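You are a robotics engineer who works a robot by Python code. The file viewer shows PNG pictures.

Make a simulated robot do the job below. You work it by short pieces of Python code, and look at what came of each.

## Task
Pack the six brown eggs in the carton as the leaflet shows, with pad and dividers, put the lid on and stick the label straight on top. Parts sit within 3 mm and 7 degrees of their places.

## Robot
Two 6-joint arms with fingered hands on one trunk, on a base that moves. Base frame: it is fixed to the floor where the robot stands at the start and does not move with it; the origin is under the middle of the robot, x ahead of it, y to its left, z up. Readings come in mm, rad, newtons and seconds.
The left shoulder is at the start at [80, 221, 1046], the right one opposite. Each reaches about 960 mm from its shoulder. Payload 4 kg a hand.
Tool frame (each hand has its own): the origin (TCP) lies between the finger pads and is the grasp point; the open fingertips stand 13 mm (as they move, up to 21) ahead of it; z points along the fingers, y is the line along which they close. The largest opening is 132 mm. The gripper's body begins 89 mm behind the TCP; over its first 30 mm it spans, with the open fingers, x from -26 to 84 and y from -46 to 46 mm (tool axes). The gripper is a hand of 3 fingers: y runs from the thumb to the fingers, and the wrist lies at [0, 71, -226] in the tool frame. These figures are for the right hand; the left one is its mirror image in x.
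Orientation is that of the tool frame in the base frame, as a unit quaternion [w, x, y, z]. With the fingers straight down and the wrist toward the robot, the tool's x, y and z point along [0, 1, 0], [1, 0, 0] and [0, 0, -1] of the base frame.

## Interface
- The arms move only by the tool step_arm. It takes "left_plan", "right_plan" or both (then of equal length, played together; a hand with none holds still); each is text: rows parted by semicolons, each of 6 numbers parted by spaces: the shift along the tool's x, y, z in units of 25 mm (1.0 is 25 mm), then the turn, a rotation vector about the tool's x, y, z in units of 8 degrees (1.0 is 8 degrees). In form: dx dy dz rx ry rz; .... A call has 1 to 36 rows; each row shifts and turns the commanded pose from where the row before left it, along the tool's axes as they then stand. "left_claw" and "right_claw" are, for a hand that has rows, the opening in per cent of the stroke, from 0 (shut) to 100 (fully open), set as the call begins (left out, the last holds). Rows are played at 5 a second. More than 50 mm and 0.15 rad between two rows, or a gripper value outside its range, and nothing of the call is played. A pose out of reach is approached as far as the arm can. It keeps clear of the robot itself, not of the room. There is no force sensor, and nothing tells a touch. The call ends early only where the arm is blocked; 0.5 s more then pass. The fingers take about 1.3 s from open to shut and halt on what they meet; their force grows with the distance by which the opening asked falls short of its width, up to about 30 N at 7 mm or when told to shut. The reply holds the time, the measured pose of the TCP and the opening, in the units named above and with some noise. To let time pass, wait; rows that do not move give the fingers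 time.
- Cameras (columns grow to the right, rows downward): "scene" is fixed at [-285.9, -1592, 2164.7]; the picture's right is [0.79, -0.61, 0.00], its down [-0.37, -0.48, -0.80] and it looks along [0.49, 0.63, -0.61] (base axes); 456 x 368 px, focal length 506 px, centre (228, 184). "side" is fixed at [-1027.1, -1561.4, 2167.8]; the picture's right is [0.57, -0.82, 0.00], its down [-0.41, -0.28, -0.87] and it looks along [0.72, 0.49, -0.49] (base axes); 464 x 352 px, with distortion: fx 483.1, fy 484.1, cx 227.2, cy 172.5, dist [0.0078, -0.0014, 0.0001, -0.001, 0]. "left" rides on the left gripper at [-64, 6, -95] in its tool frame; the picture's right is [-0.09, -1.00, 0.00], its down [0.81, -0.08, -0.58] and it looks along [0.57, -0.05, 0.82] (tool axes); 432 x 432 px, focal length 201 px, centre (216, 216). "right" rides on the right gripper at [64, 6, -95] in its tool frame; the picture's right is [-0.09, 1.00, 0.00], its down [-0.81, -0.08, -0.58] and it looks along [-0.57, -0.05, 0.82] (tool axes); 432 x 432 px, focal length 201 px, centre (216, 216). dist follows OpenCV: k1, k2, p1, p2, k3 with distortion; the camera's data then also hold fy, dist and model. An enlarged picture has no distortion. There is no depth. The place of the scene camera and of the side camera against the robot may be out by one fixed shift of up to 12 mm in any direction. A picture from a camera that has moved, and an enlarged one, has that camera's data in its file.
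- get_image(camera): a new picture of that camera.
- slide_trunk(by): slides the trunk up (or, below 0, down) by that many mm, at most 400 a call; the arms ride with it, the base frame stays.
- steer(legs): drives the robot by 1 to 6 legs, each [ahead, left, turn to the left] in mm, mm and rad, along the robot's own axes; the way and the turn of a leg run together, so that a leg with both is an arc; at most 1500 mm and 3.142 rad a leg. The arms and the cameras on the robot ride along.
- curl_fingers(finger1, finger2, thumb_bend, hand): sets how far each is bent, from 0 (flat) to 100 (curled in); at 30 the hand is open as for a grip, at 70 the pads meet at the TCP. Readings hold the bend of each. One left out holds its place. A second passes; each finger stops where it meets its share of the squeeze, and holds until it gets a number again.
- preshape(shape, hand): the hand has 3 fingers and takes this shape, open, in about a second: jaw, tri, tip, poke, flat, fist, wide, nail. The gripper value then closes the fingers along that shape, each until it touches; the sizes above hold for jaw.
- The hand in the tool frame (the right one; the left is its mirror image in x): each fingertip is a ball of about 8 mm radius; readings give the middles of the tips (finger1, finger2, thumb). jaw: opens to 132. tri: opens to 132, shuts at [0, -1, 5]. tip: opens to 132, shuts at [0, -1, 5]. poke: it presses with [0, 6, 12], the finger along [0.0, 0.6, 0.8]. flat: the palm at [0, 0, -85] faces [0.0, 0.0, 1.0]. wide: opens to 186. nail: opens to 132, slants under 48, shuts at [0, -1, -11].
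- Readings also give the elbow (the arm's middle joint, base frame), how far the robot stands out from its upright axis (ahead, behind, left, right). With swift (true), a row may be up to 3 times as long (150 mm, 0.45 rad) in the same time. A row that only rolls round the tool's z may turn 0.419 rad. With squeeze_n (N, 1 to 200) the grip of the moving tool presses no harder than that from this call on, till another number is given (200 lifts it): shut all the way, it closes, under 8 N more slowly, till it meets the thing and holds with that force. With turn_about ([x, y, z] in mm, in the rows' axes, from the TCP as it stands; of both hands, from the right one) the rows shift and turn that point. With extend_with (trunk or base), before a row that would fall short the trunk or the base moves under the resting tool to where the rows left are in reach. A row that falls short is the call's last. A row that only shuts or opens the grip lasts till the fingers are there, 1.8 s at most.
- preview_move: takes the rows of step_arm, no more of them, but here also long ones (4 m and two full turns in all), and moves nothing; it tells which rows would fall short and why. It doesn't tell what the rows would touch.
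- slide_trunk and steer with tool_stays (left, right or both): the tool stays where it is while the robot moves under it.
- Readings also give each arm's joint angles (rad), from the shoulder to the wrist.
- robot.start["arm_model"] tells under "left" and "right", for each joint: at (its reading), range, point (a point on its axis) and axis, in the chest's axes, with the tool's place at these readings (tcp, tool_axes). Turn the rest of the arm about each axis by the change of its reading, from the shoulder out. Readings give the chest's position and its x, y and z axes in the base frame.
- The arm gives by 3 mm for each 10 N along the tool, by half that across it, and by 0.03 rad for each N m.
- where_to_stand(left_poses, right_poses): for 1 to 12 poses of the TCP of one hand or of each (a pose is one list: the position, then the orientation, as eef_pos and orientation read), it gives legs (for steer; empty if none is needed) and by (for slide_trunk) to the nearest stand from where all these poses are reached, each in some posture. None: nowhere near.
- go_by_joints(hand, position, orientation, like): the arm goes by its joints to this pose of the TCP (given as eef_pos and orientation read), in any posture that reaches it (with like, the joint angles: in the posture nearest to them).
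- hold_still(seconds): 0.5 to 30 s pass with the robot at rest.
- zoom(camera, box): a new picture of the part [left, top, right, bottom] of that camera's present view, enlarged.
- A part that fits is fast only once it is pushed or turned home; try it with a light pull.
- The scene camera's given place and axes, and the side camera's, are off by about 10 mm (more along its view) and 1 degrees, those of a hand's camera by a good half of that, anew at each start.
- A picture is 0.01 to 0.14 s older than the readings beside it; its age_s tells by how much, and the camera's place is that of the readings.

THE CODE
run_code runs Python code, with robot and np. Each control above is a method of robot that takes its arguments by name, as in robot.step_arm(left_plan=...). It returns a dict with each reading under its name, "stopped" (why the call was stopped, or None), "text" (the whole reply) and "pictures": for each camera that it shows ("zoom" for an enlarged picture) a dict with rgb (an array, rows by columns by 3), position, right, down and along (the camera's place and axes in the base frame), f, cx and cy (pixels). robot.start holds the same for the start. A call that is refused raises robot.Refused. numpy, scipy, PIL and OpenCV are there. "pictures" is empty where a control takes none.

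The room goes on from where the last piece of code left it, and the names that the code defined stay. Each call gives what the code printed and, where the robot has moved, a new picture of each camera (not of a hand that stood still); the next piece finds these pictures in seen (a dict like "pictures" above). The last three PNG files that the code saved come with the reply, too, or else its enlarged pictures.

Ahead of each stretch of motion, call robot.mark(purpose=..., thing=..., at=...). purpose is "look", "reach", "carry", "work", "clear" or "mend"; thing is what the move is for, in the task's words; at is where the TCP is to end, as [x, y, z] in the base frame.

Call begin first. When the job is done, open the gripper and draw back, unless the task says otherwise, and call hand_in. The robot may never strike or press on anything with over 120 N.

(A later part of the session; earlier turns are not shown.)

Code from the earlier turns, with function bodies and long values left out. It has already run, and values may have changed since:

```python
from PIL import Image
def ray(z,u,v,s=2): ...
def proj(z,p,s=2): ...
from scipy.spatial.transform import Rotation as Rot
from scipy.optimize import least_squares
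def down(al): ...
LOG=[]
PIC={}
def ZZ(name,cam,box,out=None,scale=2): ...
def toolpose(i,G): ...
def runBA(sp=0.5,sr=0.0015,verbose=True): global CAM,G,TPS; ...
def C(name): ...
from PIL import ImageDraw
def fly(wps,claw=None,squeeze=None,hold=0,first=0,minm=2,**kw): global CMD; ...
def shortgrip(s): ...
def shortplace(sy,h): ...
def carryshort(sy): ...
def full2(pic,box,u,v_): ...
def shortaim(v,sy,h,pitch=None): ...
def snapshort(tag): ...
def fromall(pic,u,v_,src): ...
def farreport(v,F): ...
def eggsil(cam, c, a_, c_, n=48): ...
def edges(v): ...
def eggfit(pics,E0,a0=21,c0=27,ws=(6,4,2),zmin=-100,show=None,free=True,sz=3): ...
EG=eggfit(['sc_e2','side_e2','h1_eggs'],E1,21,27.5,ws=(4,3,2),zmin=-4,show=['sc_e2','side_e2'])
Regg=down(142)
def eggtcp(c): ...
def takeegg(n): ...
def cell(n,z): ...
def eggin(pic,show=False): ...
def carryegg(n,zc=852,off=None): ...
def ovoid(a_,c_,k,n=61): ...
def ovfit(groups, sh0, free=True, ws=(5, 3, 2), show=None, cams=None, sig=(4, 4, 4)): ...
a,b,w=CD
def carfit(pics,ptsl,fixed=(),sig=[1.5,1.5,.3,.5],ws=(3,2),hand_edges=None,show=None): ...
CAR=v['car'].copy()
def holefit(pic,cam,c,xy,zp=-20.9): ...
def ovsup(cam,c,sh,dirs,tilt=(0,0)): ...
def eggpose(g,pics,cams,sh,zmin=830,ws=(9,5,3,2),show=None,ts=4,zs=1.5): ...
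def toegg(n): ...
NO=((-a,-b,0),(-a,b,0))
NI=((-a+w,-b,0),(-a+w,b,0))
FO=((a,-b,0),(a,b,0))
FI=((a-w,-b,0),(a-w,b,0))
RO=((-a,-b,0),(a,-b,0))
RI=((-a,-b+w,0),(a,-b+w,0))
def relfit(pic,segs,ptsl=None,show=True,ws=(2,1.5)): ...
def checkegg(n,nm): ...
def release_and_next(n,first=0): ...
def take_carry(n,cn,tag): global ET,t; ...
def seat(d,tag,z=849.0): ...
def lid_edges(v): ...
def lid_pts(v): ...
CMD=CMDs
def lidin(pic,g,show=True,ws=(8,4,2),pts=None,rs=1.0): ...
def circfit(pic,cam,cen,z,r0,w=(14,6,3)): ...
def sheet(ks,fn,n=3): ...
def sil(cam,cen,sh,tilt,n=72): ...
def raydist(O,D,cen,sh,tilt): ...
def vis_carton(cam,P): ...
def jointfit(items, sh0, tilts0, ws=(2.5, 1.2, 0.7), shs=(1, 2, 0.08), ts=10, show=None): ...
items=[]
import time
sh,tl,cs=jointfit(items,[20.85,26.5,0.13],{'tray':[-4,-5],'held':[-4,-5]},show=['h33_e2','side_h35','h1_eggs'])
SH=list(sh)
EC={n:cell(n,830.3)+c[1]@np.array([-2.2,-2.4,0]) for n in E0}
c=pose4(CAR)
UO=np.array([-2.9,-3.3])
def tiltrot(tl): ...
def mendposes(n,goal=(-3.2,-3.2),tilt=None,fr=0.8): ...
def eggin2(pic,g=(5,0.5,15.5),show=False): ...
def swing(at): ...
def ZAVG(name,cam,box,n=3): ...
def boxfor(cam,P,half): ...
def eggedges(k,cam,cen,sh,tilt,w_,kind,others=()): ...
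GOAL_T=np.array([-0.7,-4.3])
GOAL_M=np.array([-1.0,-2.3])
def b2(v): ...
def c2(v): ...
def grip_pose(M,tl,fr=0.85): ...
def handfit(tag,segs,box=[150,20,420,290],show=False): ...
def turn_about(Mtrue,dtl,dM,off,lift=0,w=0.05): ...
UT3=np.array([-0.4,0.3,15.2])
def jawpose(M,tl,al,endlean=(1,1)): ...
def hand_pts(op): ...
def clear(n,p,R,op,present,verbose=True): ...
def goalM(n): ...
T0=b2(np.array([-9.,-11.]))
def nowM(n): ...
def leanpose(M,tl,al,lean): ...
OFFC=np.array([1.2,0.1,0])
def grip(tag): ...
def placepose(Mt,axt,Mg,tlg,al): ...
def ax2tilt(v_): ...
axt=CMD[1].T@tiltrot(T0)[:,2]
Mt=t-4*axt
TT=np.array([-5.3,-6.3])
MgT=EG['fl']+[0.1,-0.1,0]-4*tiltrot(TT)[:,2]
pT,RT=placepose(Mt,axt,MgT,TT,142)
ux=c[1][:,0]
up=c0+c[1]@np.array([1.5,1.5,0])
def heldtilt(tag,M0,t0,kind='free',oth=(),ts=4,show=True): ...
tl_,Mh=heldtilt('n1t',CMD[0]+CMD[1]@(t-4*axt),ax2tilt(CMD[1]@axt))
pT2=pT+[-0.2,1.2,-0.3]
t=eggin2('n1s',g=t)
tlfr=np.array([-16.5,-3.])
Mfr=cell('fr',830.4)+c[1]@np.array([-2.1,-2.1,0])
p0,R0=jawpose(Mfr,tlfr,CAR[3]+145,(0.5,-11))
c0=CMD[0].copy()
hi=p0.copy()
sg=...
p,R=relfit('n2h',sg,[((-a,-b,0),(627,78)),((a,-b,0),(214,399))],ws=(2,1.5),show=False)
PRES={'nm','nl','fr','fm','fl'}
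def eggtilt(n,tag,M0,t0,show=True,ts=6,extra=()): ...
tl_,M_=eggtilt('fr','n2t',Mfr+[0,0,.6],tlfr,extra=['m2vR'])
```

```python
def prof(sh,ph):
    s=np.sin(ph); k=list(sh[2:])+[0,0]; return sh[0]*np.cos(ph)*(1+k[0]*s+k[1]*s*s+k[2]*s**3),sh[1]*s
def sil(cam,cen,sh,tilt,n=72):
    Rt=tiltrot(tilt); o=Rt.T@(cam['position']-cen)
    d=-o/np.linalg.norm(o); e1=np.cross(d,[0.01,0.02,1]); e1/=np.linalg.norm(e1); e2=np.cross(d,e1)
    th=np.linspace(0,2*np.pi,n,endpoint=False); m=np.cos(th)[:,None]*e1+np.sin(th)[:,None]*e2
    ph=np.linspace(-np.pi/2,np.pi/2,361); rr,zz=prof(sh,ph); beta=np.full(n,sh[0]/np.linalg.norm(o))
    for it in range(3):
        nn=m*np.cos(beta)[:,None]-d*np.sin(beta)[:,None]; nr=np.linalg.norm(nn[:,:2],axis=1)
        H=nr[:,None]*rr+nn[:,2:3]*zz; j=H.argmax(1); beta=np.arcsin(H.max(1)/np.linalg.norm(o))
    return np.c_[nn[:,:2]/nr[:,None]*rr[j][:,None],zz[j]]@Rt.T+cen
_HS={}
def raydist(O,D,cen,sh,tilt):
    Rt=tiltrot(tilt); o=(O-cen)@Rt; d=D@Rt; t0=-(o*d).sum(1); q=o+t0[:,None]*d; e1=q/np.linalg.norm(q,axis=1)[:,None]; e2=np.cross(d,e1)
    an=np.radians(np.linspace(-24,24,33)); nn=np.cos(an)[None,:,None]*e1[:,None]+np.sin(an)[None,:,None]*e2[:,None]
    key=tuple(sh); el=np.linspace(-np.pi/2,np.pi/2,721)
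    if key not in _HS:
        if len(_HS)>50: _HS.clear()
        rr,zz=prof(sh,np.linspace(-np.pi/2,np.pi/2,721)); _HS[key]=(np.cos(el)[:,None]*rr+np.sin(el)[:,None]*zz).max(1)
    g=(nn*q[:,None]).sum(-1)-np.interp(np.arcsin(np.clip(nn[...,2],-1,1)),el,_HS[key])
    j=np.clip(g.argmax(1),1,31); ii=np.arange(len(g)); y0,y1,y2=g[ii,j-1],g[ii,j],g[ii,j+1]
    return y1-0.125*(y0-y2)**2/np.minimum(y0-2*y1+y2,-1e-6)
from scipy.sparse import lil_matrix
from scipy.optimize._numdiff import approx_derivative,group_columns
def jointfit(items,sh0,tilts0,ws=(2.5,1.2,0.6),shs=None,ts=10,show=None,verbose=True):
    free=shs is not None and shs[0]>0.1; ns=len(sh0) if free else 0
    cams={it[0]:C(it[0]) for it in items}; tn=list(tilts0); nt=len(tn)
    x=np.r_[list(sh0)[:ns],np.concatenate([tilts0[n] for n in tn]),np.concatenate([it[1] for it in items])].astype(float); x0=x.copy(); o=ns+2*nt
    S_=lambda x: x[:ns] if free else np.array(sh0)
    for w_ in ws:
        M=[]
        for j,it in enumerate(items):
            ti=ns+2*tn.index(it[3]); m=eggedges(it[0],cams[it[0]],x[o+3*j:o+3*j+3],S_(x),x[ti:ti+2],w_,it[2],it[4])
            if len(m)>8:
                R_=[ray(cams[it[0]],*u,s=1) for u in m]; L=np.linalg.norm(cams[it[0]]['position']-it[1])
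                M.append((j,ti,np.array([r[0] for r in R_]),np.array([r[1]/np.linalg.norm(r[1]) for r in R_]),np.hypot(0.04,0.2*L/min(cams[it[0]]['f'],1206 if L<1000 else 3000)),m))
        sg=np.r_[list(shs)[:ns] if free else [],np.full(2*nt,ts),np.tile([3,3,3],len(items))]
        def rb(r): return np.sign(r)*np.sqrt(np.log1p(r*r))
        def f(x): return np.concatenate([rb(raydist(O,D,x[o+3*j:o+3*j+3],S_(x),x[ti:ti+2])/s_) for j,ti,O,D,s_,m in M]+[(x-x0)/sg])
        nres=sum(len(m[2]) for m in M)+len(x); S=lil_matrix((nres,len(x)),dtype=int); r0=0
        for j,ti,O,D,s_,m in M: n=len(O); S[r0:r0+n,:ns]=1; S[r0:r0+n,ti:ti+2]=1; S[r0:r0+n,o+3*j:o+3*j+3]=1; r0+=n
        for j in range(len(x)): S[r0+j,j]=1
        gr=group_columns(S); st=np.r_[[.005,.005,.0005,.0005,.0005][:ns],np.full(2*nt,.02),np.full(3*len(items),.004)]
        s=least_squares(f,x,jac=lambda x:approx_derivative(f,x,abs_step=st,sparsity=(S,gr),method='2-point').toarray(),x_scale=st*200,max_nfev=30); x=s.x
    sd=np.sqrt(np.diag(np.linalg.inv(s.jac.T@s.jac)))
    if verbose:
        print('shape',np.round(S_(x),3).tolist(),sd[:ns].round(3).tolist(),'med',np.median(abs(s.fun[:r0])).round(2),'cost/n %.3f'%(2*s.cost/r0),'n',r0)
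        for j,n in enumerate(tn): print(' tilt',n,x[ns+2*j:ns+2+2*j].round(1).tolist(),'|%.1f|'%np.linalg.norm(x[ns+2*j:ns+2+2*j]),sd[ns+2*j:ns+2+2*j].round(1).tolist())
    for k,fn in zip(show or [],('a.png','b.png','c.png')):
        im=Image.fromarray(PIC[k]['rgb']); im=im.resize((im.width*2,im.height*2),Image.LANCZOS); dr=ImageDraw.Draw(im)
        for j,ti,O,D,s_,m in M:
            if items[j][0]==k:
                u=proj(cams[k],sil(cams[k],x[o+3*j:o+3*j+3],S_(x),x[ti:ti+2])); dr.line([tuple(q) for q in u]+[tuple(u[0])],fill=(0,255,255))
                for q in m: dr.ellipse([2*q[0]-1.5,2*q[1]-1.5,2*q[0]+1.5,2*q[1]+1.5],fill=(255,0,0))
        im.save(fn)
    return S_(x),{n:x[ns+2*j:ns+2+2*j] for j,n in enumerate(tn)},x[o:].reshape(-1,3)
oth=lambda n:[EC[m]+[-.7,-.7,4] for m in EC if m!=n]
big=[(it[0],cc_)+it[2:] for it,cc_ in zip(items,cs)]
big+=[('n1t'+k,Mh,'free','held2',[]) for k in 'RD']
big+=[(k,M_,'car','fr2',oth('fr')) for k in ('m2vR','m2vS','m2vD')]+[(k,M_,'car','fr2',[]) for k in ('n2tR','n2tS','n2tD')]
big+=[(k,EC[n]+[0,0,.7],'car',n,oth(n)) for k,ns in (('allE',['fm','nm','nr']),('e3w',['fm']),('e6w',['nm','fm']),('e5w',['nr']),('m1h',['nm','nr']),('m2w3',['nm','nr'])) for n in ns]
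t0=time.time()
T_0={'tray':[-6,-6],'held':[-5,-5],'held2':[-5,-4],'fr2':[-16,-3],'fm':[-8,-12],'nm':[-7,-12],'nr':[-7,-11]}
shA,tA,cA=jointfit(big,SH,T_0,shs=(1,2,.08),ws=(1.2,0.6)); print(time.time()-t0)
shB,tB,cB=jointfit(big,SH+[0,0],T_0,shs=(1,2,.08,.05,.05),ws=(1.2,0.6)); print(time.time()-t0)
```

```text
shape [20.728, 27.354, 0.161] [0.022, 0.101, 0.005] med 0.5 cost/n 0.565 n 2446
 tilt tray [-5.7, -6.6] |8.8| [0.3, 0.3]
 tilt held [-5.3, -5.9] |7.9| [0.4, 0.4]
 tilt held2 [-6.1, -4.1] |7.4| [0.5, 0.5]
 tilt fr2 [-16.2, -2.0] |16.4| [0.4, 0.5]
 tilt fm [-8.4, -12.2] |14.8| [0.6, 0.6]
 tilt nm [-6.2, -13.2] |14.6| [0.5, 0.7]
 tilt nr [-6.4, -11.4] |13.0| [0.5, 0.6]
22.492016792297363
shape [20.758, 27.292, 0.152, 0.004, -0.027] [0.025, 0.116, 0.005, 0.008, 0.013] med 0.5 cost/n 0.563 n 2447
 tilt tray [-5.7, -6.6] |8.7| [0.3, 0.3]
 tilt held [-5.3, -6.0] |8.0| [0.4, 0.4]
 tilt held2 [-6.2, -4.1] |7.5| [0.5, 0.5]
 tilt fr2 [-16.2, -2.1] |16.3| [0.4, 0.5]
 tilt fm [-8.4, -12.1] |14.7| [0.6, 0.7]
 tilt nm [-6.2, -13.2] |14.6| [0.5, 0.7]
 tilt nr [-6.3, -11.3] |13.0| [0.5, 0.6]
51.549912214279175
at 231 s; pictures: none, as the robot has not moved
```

```python
SH=[20.73,27.35,0.16]; tlfr=np.array([-16.2,-2.1]); OFFC=np.array([1.1,0.4,0])
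p0,R0=jawpose(M_,tlfr,CAR[3]+145,(0.3,-11)); clear('fr',p0,R0,41,['nm','nl','fm','fl'])
r=fly([(p0+[0,0,6],R0,10),(p0,R0,5)])
z=ZZ('n2g','right',[120,110,310,300]); t0_=eggin2('n2g',g=UT3)
assert np.linalg.norm(t0_-UT3)<2.5
t=grip('n2p')
axt=CMD[1].T@tiltrot(tlfr)[:,2]; Mt=t-4*axt
ZM=831.0
def goalM(n,dz=0): return cell(n,ZM+dz)+c[1]@np.r_[GOAL_M,0]
p1,R1=placepose(Mt,axt,goalM('fr',4)+c[1]@np.array([0,0.6,0]),b2(GOAL_T),CAR[3]+143); print(c2(ax2tilt(-R1[:,2]))); clear('fr',p1,R1,31,['nm','nl','fm','fl'])
r=fly([(CMD[0]+[0,0,4]+c[1]@np.array([.7,.7,0]),CMD[1],4),(p1,R1,4)],w=0.08)
z=ZZ('n2l','right',[120,110,310,300]); t=eggin2('n2l',g=t)
z=ZZ('n2w','right',[100,40,380,320],'a.png')
```

```text
{'f1': (np.float64(10.0), 'nm'), 'rim': (np.float64(2.8), 'f1'), 'm': (np.float64(8.2), 'nm'), 'f2': (np.float64(0.7), 'fm'), 'th': (np.float64(41.1), 'fm'), 'wall': (np.float64(20.9), '')}
t 232.4 stopped None p [942.6, -159.9, 850.1] alpha 151.6 z [0.246, 0.148, -0.958] w 41.7
 q [0.0, -1.0, 0.0, 83.0, -39.0, -44.0, -107.0] tips [[12.3, 28.1, 4.9], [-12.9, 28.0, 5.4], [0.2, -29.5, 3.0]] bend [58.0, 58.0, 57.0] chest [332.7, -111.5, 1520.4] base [330.9, -111.8, 0.363]
 err [-0.6  0.5  1.4] [-0.04, 0.01, 0.05] rows 5 margin (61, 2)
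a,c [21.0, 23.1] n 42 med 0.10938007419817918
egg in tool [ 1.1  0.8 13.6]
t 233.4 stopped None p [942.7, -159.6, 849.9] alpha 151.6 z [0.246, 0.148, -0.958] w 32.0
 q [0.0, -1.0, 0.0, 82.0, -39.0, -44.0, -107.0] tips [[11.8, 22.2, 4.8], [-10.9, 22.1, 5.0], [-0.9, -25.3, 3.3]] bend [62.0, 61.0, 60.0] chest [332.8, -111.5, 1520.4] base [330.9, -111.8, 0.363]
 err [-0.5  0.8  1.2] [-0.04, 0.01, 0.05] rows 1 margin (65, 1)
a,c [21.0, 23.1] n 36 med 0.1358688091589169
egg in tool [ 0.8 -0.5 14. ]
[  0.1 -10.9]
    {'f1': (np.float64(21.4), 'nm'), 'rim': (np.float64(8.0), 'th'), 'm': (np.float64(28.6), 'fm'), 'f2': (np.float64(1.7), 'fm'), 'th': (np.float64(37.8), 'fm'), 'wall': (np.float64(7.3), '')}
t 235.2 stopped None p [948.0, -159.0, 854.2] alpha 151.3 z [-0.026, 0.186, -0.982] w 31.4
 q [4.0, 8.0, 0.0, 77.0, -22.0, -57.0, -123.0] tips [[11.8, 22.2, 4.8], [-10.9, 22.1, 5.0], [-0.2, -25.1, 2.4]] bend [61.0, 61.0, 60.0] chest [333.3, -111.5, 1520.4] base [330.9, -111.8, 0.363]
 err [-1.3  0.4  1.3] [-0.12, -0.09, -0.01] rows 7 margin (49, 5)
a,c [21.0, 23.1] n 41 med 0.16616874841698828
egg in tool [ 1.  -0.6 13.8]
at 235 s; pictures: scene, right, side, a.png
```

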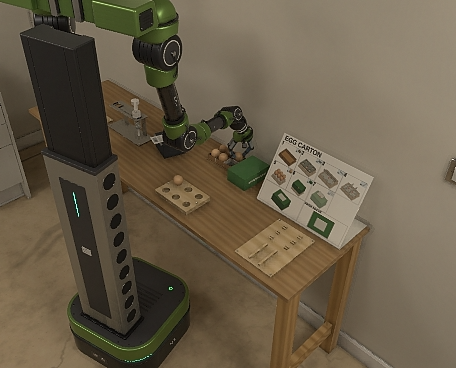

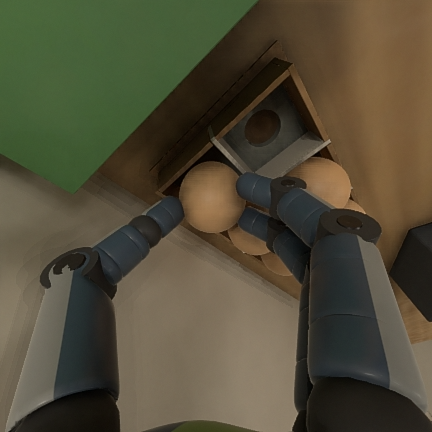

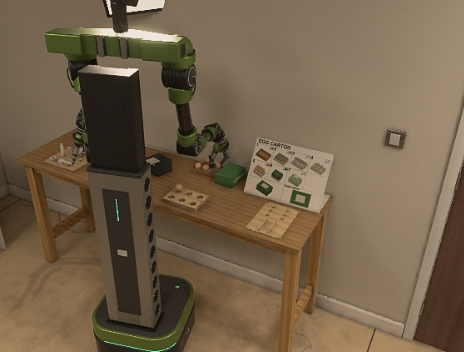

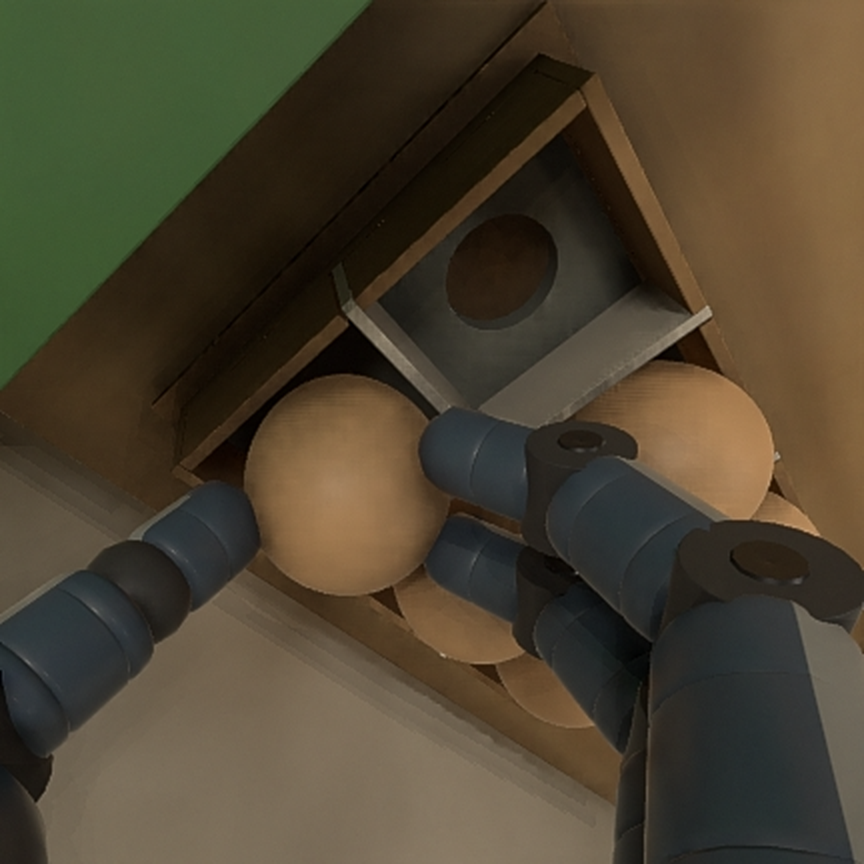

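```python
sg=[NO+(0.02,0.30),NI+(0.03,0.30),RO+(0.04,0.44),RO+(0.56,0.96),RI+(0.05,0.44),RI+(0.56,0.7),FO+(0.02,0.06),FO+(0.36,0.45),NO+(0.36,0.42)]
p,R=relfit('n2w',sg,[((-a,-b,0),(596,72)),((a,-b,0),(173,468))],ws=(2,1.5),show=False); print('true-cmd',p-CMD[0]); TPS[PIC['n2w']['state']]=(p,R)
tl_,M_=eggtilt('fr','n2u',p+R@(t-4*axt),b2(GOAL_T),ts=3)
```

```text
st104 [-0.03, -0.02, 0.05, -0.65, 0.29, -0.82] +- [0.1, 0.1, 0.07, 0.1, 0.1, 0.23]
  edges [-0.05, 0.07, 0.13, 0.18, -0.08, -0.2, 0.04, 0.26, -0.17]
true-cmd [-1.4 -0.8  0.4]
shape [20.73, 27.35, 0.16] [] med 0.38 cost/n 0.451 n 90
 tilt fr [-0.6, -4.5] |4.6| [0.4, 0.3]
fr tilt in carton [-1.2 -4.4] |4.6| M [-0.8 -1.3  4.1]
at 235 s; pictures: a.png, b.png, c.png
```

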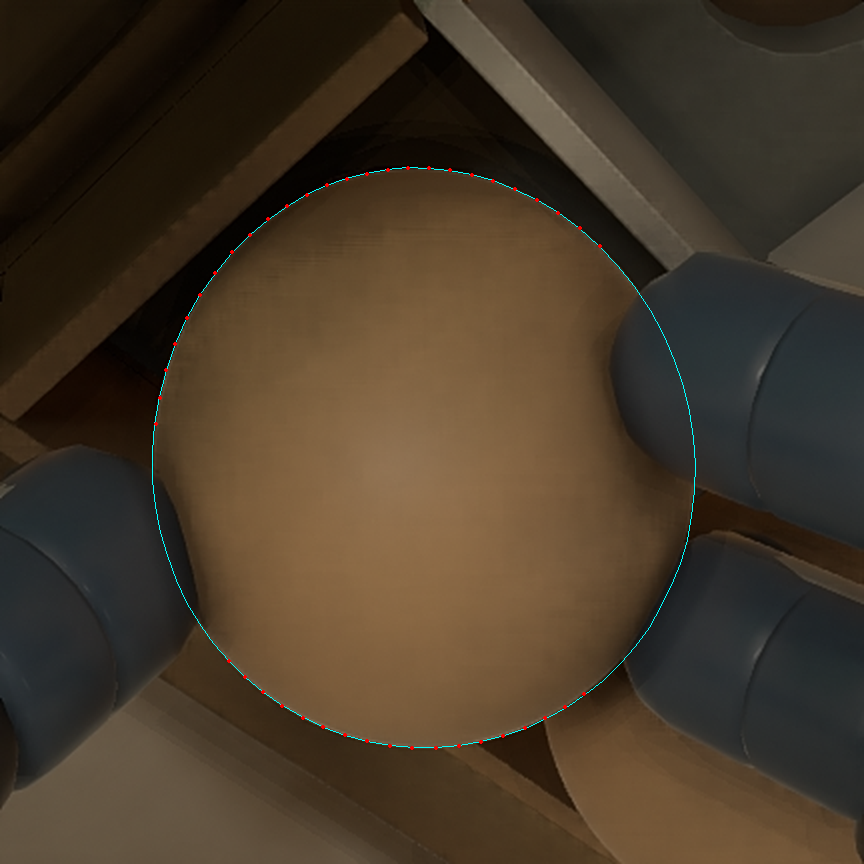

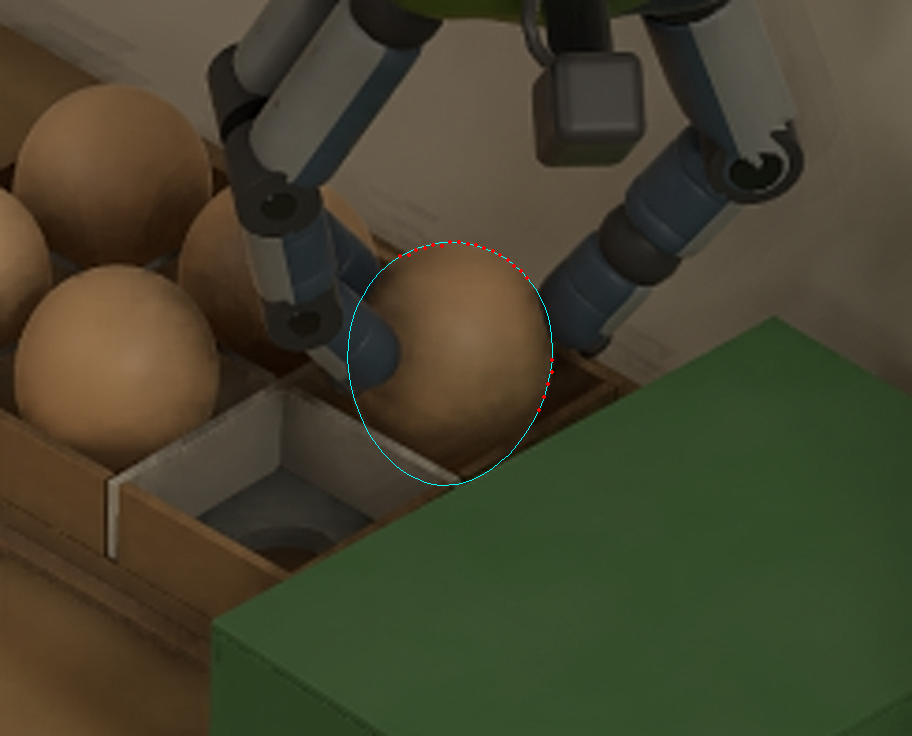

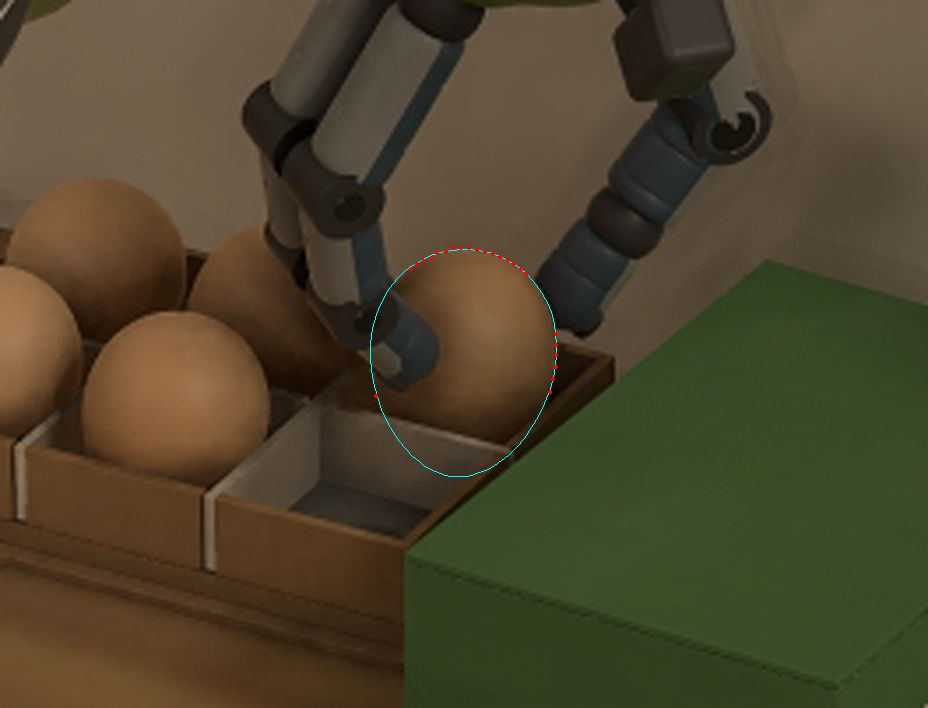

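```python
def setdown(n,tl,M,rot=True):
    dM=goalM(n,-0.4)+c[1]@np.array([0,0.2,0])-M; dt=(b2(GOAL_T)-tl)*0.7 if rot else np.zeros(2)
    off=TPS[len(LOG)-1][0]-CMD[0]; Mc=M-off; c0,R0=CMD[0].copy(),CMD[1].copy(); Q=tiltrot(dt)
    pe=Mc+Q@(c0-Mc)+dM; wp=[(pe+[0,0,2.5],Q@R0,8)] if dM[2]<-6 else []
    return fly(wp+[(pe,Q@R0,3)],w=0.05)
def letgo(n,tag,sg):
    r=fly([],claw=30,hold=2)
    ZZ(tag+'w','right',[100,40,380,320]); p,R=relfit(tag+'w',sg,None,ws=(2.5,1.5),show=False); print('true-cmd',p-CMD[0]); TPS[PIC[tag+'w']['state']]=(p,R)
    return eggtilt(n,tag,goalM(n),b2(GOAL_T),ts=4)
r=setdown('fr',tl_,M_)
z=ZZ('n2d','right',[120,110,310,300]); t=eggin2('n2d',g=t)
tl_,M_=letgo('fr','n2r',sg)
```

```text
t 236.1 stopped None p [949.3, -158.9, 850.2] alpha 151.3 z [-0.032, 0.18, -0.983] w 31.7
 q [4.0, 8.0, 0.0, 76.0, -22.0, -57.0, -123.0] tips [[11.8, 22.2, 4.8], [-10.9, 22.1, 5.0], [-0.2, -25.1, 2.4]] bend [62.0, 61.0, 60.0] chest [332.9, -111.4, 1520.5] base [330.9, -111.8, 0.363]
 err [0.1 1.2 0.8] [-0.32, -0.09, 0.03] rows 4 margin (49, 5)
a,c [21.0, 23.1] n 40 med 0.13452319577783
egg in tool [ 1.3 -0.6 13. ]
t 237.3 stopped None p [948.9, -159.1, 849.6] alpha 151.3 z [-0.031, 0.178, -0.984] w 40.3
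 q [4.0, 8.0, 0.0, 76.0, -22.0, -57.0, -123.0] tips [[11.9, 28.0, 5.0], [-11.4, 27.7, 5.7], [0.4, -29.3, 3.7]] bend [58.0, 58.0, 57.0] chest [333.0, -111.4, 1520.4] base [330.9, -111.8, 0.363]
 err [-0.3  1.   0.2] [-0.42, -0.15, 0.02] rows 2 margin (49, 5)
  st106 [-0.03, 0.01, 0.03, -0.17, 0.42, 0.36] +- [0.1, 0.1, 0.07, 0.09, 0.08, 0.18]
  edges [-0.01, 0.02, 0.08, -0.0, -0.02, -0.22, -0.74, 0.26, 0.49]
true-cmd [-1.  -0.1  0.2]
shape [20.73, 27.35, 0.16] [] med 0.46 cost/n 0.469 n 104
 tilt fr [1.6, -10.7] |10.8| [0.4, 0.4]
fr tilt in carton [  0.2 -10.8] |10.8| M [-0.7 -3.   1.1]
at 237 s; pictures: scene, right, side, a.png, b.png, c.png
```

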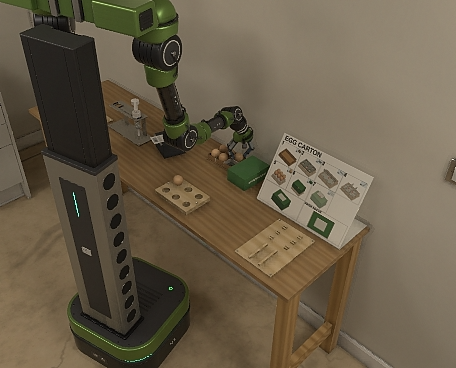

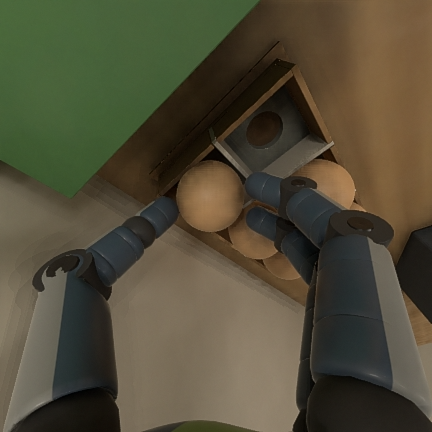

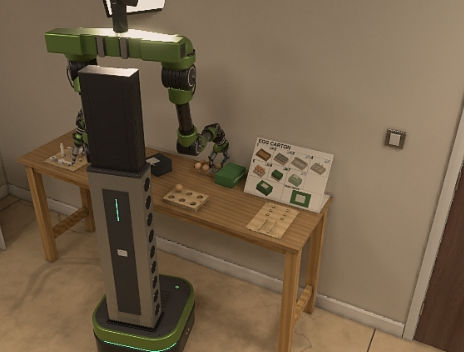

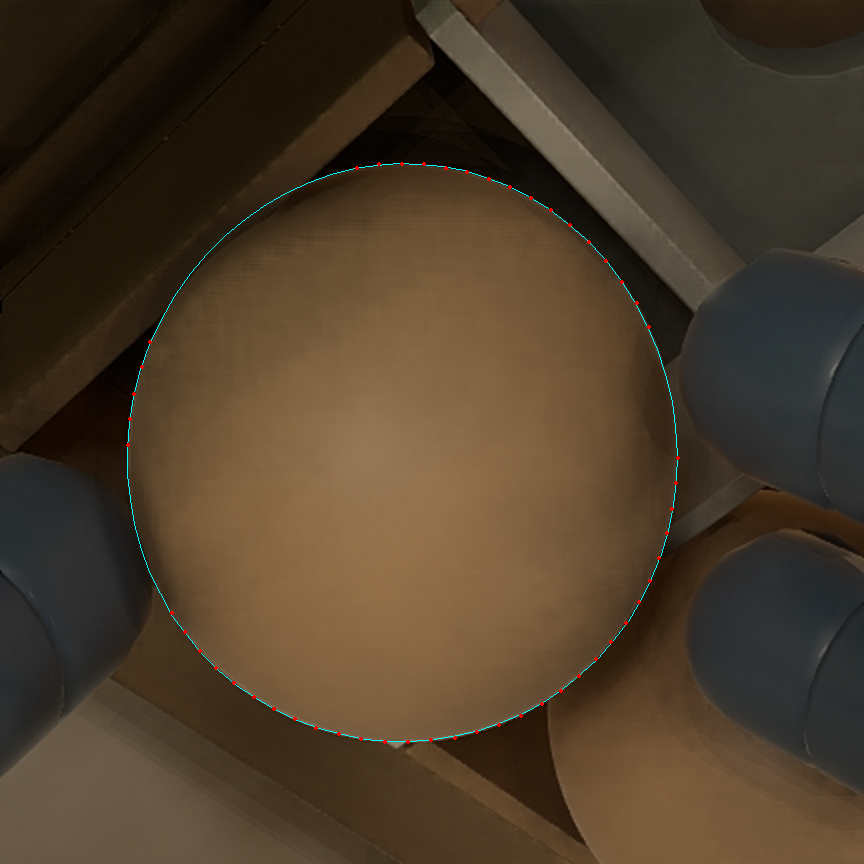

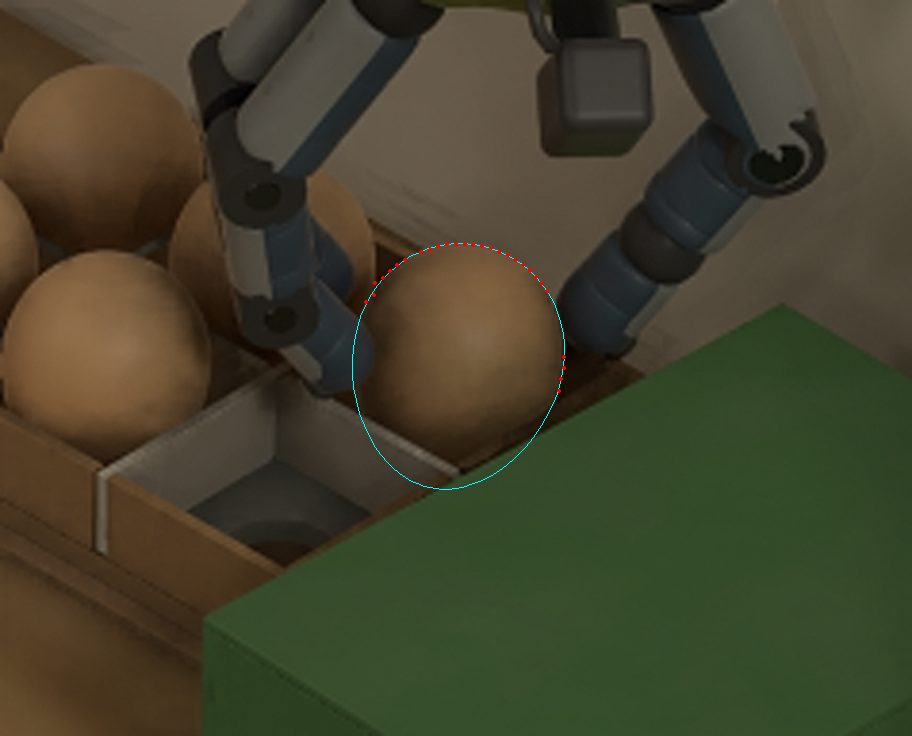

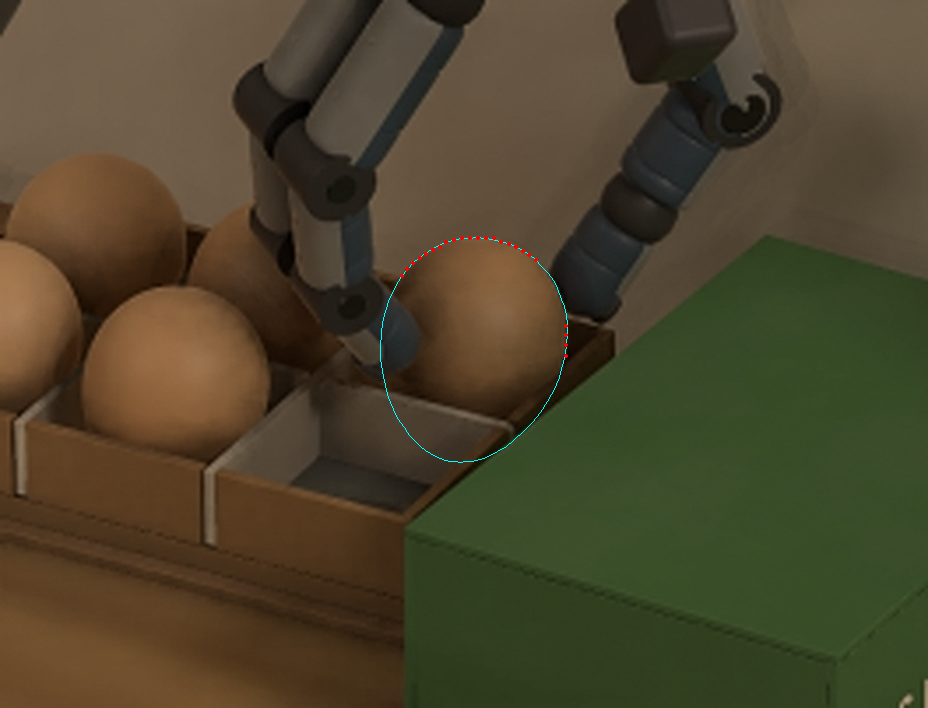

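```python
i=PIC['n2d']['state']; TPS[i]=(CMD[0]+[-1,-0.1,0.6],TPS[PIC['n2rw']['state']][1])
oo=[cell(m,834.4)+c[1]@np.r_[UO,0] for m in PRES if m!='fr']
its=[('n2l',goalM('fr',3.2)+[0,1,0],'car','lift',oo),('n2d',goalM('fr'),'car','down',oo),('n2rw',M_,'car','rel',oo),('n2p',goalM('fr')+[-1,0,0],'car','pinched',oo)]
TPS[PIC['n2p']['state']]=(p0+[-1,-.4,.6],R0)
_,tl,cs_=jointfit(its,SH,{'lift':[0,-4],'down':[0,-6],'rel':[0,-8],'pinched':[-16,-2]},ts=6,show=['n2l','n2d'])
for it,m in zip(its,cs_): print(it[3],c2(tl[it[3]]).round(1),'M',(c[1].T@(m-cell('fr',830))).round(1),'U',(c[1].T@(m+4.2*tiltrot(tl[it[3]])[:,2]-cell('fr',830))).round(1))
tl_,M_=eggtilt('fr','n2r2',M_,tl_,ts=6,show=False)
```

```text
shape [20.73, 27.35, 0.16] [] med 0.4 cost/n 0.319 n 162
 tilt lift [-0.5, -4.6] |4.6| [0.5, 0.5]
 tilt down [0.1, -4.5] |4.5| [0.6, 0.5]
 tilt rel [2.3, -10.8] |11.1| [0.7, 0.7]
 tilt pinched [-15.9, -1.2] |16.0| [0.5, 1.4]
lift [-1.2 -4.5] M [-0.8 -1.4  4.2] U [-0.9 -1.7  8.4]
down [-0.5 -4.5] M [-0.6 -1.5  1.3] U [-0.7 -1.9  5.5]
rel [  0.8 -11. ] M [-0.8 -3.1  1.3] U [-0.7 -3.9  5.4]
pinched [-16.    0.9] M [-0.8 -2.6  0.8] U [-1.9 -2.6  4.9]
shape [20.73, 27.35, 0.16] [] med 0.46 cost/n 0.464 n 104
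 tilt fr [2.1, -11.0] |11.2| [0.4, 0.4]
fr tilt in carton [  0.6 -11.2] |11.2| M [-0.7 -3.   1. ]
at 237 s; pictures: a.png, b.png
```

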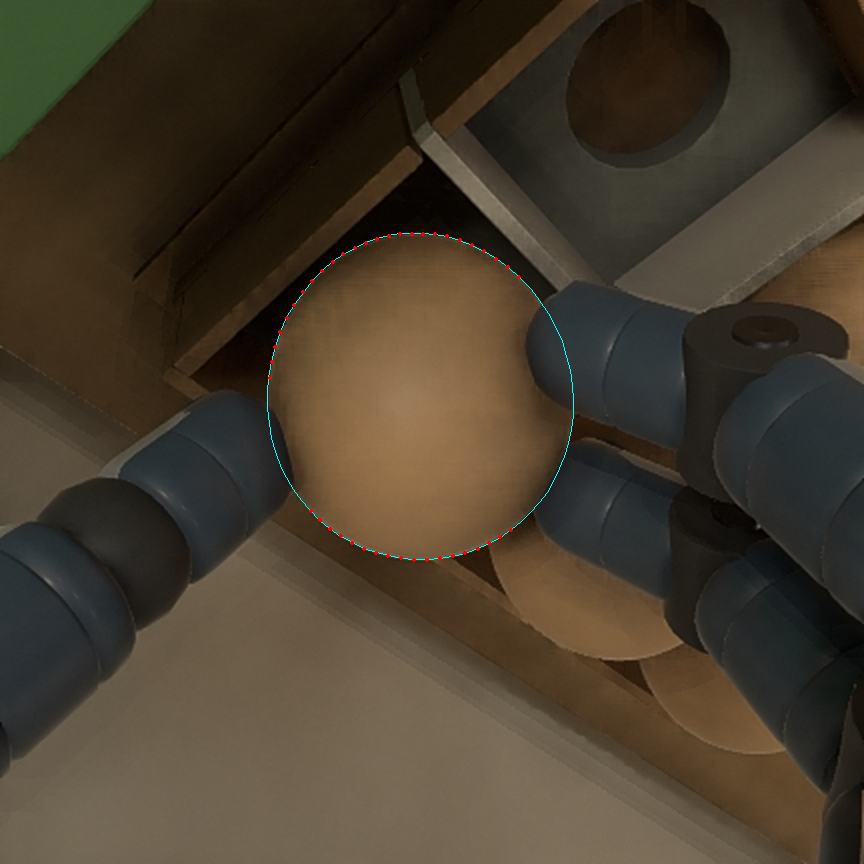

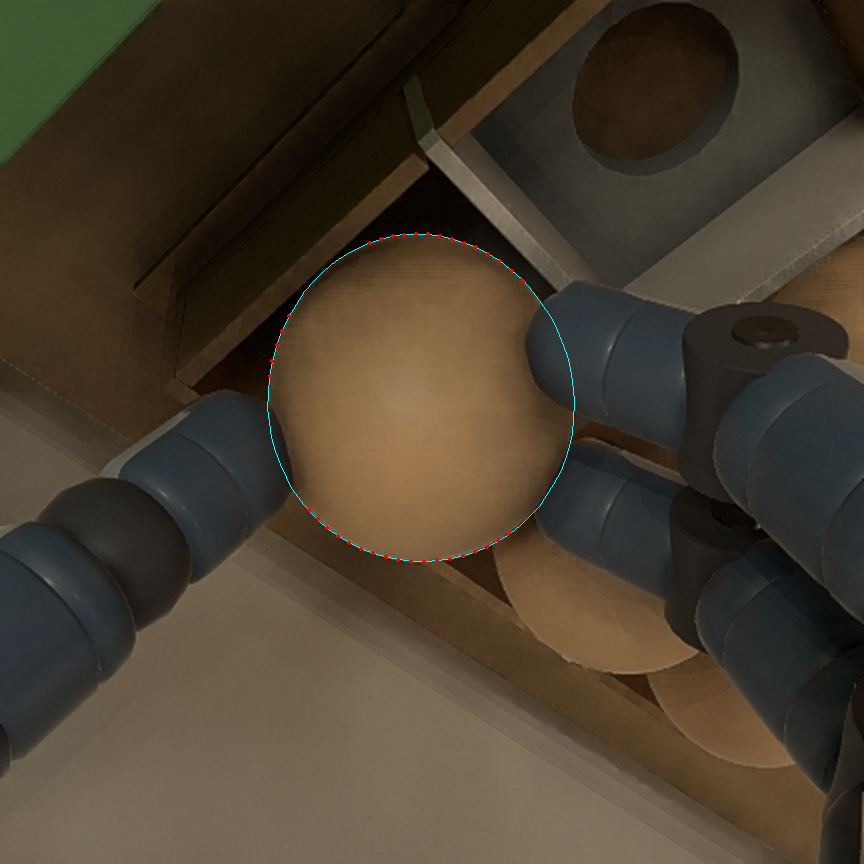

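```python
def report(its,tl,cs_,n):
    for it,m in zip(its,cs_):
        ax=tiltrot(tl[it[3]])[:,2]; f=lambda d:(c[1].T@(m+d*ax-cell(n,830))).round(1)
        print(it[0],c2(tl[it[3]]).round(1),'M',f(0),'U',f(4.2),'s',f(-16))
i=PIC['e3s']['state']; TPS[i]=(np.array([936.0,-59.5,847.8])+[-1.2,-.5,1.8],Regg); i=PIC['e3r']['state']; TPS[i]=(np.array([936.0,-59.5,847.8])+[-1.1,-.7,-.1],Regg)
oo=[cell('fm',834.4)+c[1]@np.r_[UO,0]]
its=[('e3s',cell('fl',831),'car','s',oo),('e3x',cell('fl',831),'car','s',oo),('e3r',cell('fl',831)+[0,-1,0],'car','r',oo),('e3r2',cell('fl',831)+[-2,-3,0],'car','r2',oo),('e3y',cell('fl',831)+[-2,-3,0],'car','r2',oo),('e3ss',cell('fl',831)+[-2,-3,0],'car','r2',oo)]
_,tl,cs_=jointfit(its,SH,{'s':[-5,-6],'r':[-6,-8],'r2':[-7,-12]},ts=8); report(its,tl,cs_,'fl')
oo=[cell(m,834.4)+c[1]@np.r_[UO,0] for m in ('nr','fm','nm')]
for k in ('m1g','m1p'): TPS[PIC[k]['state']]=toolpose(PIC[k]['state'],G)
its=[('m1uR',cell('fr',831)+[-2.8,0,0],'car','u',oo),('m1uS',cell('fr',831)+[-2.8,0,0],'car','u',oo),('m1uD',cell('fr',831)+[-2.8,0,0],'car','u',oo),('m2vR',cell('fr',831)+[-2,-2,0],'car','v',oo),('n2tR',cell('fr',831)+[-2,-2,0],'car','v',oo),('n2tS',cell('fr',831)+[-2,-2,0],'car','v',oo[1:]),('n2tD',cell('fr',831)+[-2,-2,0],'car','v',oo[1:]),
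 ('n2r2R',M_,'car','w',oo[1:]),('n2r2S',M_,'car','w',oo[1:]),('n2r2D',M_,'car','w',oo[1:]),('m1h',EC['fr'],'car','o',oo),('allE',EC['fr'],'car','o',oo),('e1r',EC['fr'],'car','e1',[]),('h38_egg',EC['fr'],'car','e1',[]),('sc_h38b',EC['fr'],'car','e1',[]),('side_h38b',EC['fr'],'car','e1',[])]
_,tl,cs_=jointfit(its,SH,{'u':[-8,-2],'v':[-16,-2],'w':[2,-11],'o':[-7,-12],'e1':[-5,-12]},ts=8); report(its,tl,cs_,'fr')
```

```text
shape [20.73, 27.35, 0.16] [] med 0.37 cost/n 0.344 n 248
 tilt s [-4.8, -7.1] |8.6| [0.7, 0.8]
 tilt r [-5.4, -11.2] |12.4| [0.9, 0.8]
 tilt r2 [-7.6, -11.1] |13.4| [1.1, 1.4]
e3s [-5.7 -6.4] M [-0.2  0.2  1.2] U [-0.6 -0.3  5.4] s [  1.4   2.  -14.6]
e3x [-5.7 -6.4] M [-0.3  0.1  1.5] U [-0.7 -0.4  5.7] s [  1.3   1.9 -14.3]
e3r [ -6.9 -10.3] M [-0.6 -0.9  1.4] U [-1.1 -1.6  5.5] s [  1.3   2.  -14.3]
e3r2 [ -9. -10.] M [-2.  -3.   0.2] U [-2.6 -3.7  4.3] s [  0.5  -0.2 -15.3]
e3y [ -9. -10.] M [-2.1 -3.   0.5] U [-2.8 -3.8  4.6] s [  0.3  -0.3 -15.1]
e3ss [ -9. -10.] M [-2.6 -3.2  0.2] U [-3.3 -3.9  4.3] s [ -0.1  -0.4 -15.4]
shape [20.73, 27.35, 0.16] [] med 0.49 cost/n 0.500 n 746
 tilt u [-9.2, -3.0] |9.7| [0.7, 0.5]
 tilt v [-16.2, -2.1] |16.3| [0.4, 0.5]
 tilt w [2.1, -10.8] |11.0| [0.4, 0.4]
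 tilt o [-6.9, -12.9] |14.6| [0.5, 0.6]
 tilt e1 [-3.4, -12.9] |13.4| [0.6, 0.6]
m1uR [-9.5 -1.7] M [-2.6  0.6  0.7] U [-3.3  0.4  4.9] s [  0.    1.1 -15. ]
m1uS [-9.5 -1.7] M [-3.2  1.3  0.5] U [-3.9  1.2  4.6] s [ -0.6   1.8 -15.3]
m1uD [-9.5 -1.7] M [-3.1  1.2  0.5] U [-3.8  1.1  4.6] s [ -0.5   1.7 -15.3]
m2vR [-16.3   0.1] M [-1.9 -2.1  0.7] U [-3.1 -2.1  4.7] s [  2.6  -2.1 -14.7]
n2tR [-16.3   0.1] M [-2.  -1.9  0.7] U [-3.2 -1.9  4.7] s [  2.5  -2.  -14.7]
n2tS [-16.3   0.1] M [-2.8 -1.7  0.6] U [-4.  -1.7  4.6] s [  1.7  -1.7 -14.8]
n2tD [-16.3   0.1] M [-2.7 -1.7  0.5] U [-3.9 -1.7  4.5] s [  1.8  -1.7 -14.9]
n2r2R [  0.7 -11. ] M [-0.7 -2.9  1. ] U [-0.6 -3.7  5.1] s [ -0.9   0.1 -14.7]
n2r2S [  0.7 -11. ] M [-1.7 -3.   0.8] U [-1.6 -3.8  4.9] s [ -1.9   0.1 -14.9]
n2r2D [  0.7 -11. ] M [-0.8 -2.4  0. ] U [-0.7 -3.2  4.2] s [ -0.9   0.7 -15.7]
m1h [ -8.6 -11.8] M [-2.7 -2.4  0.7] U [-3.4 -3.2  4.7] s [ -0.4   0.9 -14.8]
allE [ -8.6 -11.8] M [-3.1 -2.   1.1] U [-3.7 -2.8  5.2] s [ -0.7   1.3 -14.4]
e1r [ -5.1 -12.3] M [-0.9 -2.4  1.1] U [-1.3 -3.3  5.2] s [  0.5   1.  -14.5]
h38_egg [ -5.1 -12.3] M [-0.8 -2.3  0.7] U [-1.1 -3.2  4.8] s [  0.6   1.1 -14.9]
sc_h38b [ -5.1 -12.3] M [-1.6 -2.   0.4] U [-2.  -2.9  4.5] s [ -0.2   1.4 -15.1]
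side_h38b [ -5.1 -12.3] M [-0.8 -1.5 -0.1] U [-1.2 -2.4  3.9] s [  0.6   1.9 -15.7]
at 237 s; pictures: none, as the robot has not moved
```

```python
GOAL_T=np.array([-3.2,-3.2]); GOAL_M=np.array([-2.9,-3.0]); ZM=830.7
t=grip('n3p')
r=fly([(CMD[0]+[0,0,3.5],CMD[1],3)])
z=ZZ('n3l','right',[120,110,310,300]); t=eggin2('n3l',g=t)
def autofit(tag,sg,show=False):
    ZZ(tag,'right',[100,40,380,320]); p,R=relfit(tag,sg,None,ws=(2.5,1.5),show=show); print('true-cmd',p-CMD[0]); TPS[PIC[tag]['state']]=(p,R); return p,R
sg=[NO+(0.02,0.30),NI+(0.03,0.30),RO+(0.04,0.44),RO+(0.56,0.96),RI+(0.05,0.44),FO+(0.02,0.06),NO+(0.36,0.42)]
p,R=autofit('n3w',sg)
tl_,M_=eggtilt('fr','n3u',p+R@t-4*tiltrot([1,-8])[:,2],[1,-8],ts=4)
```

```text
t 238.4 stopped None p [949.0, -159.1, 849.4] alpha 151.3 z [-0.031, 0.178, -0.984] w 31.4
 q [4.0, 8.0, 0.0, 76.0, -22.0, -57.0, -123.0] tips [[12.3, 25.1, 4.4], [-12.2, 22.0, 5.3], [0.4, -23.2, 4.1]] bend [60.0, 61.0, 60.0] chest [333.2, -111.5, 1520.4] base [330.9, -111.8, 0.363]
 err [-0.2  1.  -0. ] [-0.42, -0.15, 0.02] rows 1 margin (49, 5)
a,c [21.0, 23.1] n 44 med 0.16247776462585603
egg in tool [ 2.   0.1 13.8]
t 239.8 stopped None p [948.0, -159.1, 851.8] alpha 151.3 z [-0.031, 0.178, -0.984] w 30.2
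 q [4.0, 8.0, 0.0, 76.0, -22.0, -57.0, -124.0] tips [[11.6, 24.0, 5.3], [-12.2, 22.0, 5.3], [-0.2, -24.8, 4.1]] bend [60.0, 62.0, 61.0] chest [333.2, -111.5, 1520.4] base [330.9, -111.8, 0.363]
 err [-1.2  1.  -1.1] [-0.42, -0.15, 0.02] rows 4 margin (48, 5)
a,c [21.0, 23.1] n 43 med 0.11505812064218326
egg in tool [ 1.9 -0.1 14. ]
  st108 [-0.01, -0.01, 0.01, 0.54, 0.44, 1.73] +- [0.1, 0.1, 0.07, 0.12, 0.13, 0.29]
  edges [-0.03, 0.03, 0.08, 0.06, -0.12, -0.08, -0.05]
true-cmd [-0.8 -0.9  0.6]
shape [20.73, 27.35, 0.16] [] med 0.28 cost/n 0.376 n 84
 tilt fr [-2.2, -11.1] |11.3| [0.5, 0.4]
fr tilt in carton [ -3.6 -10.7] |11.3| M [-1.7 -3.   5.3]
at 240 s; pictures: scene, right, side, a.png, b.png, c.png
```

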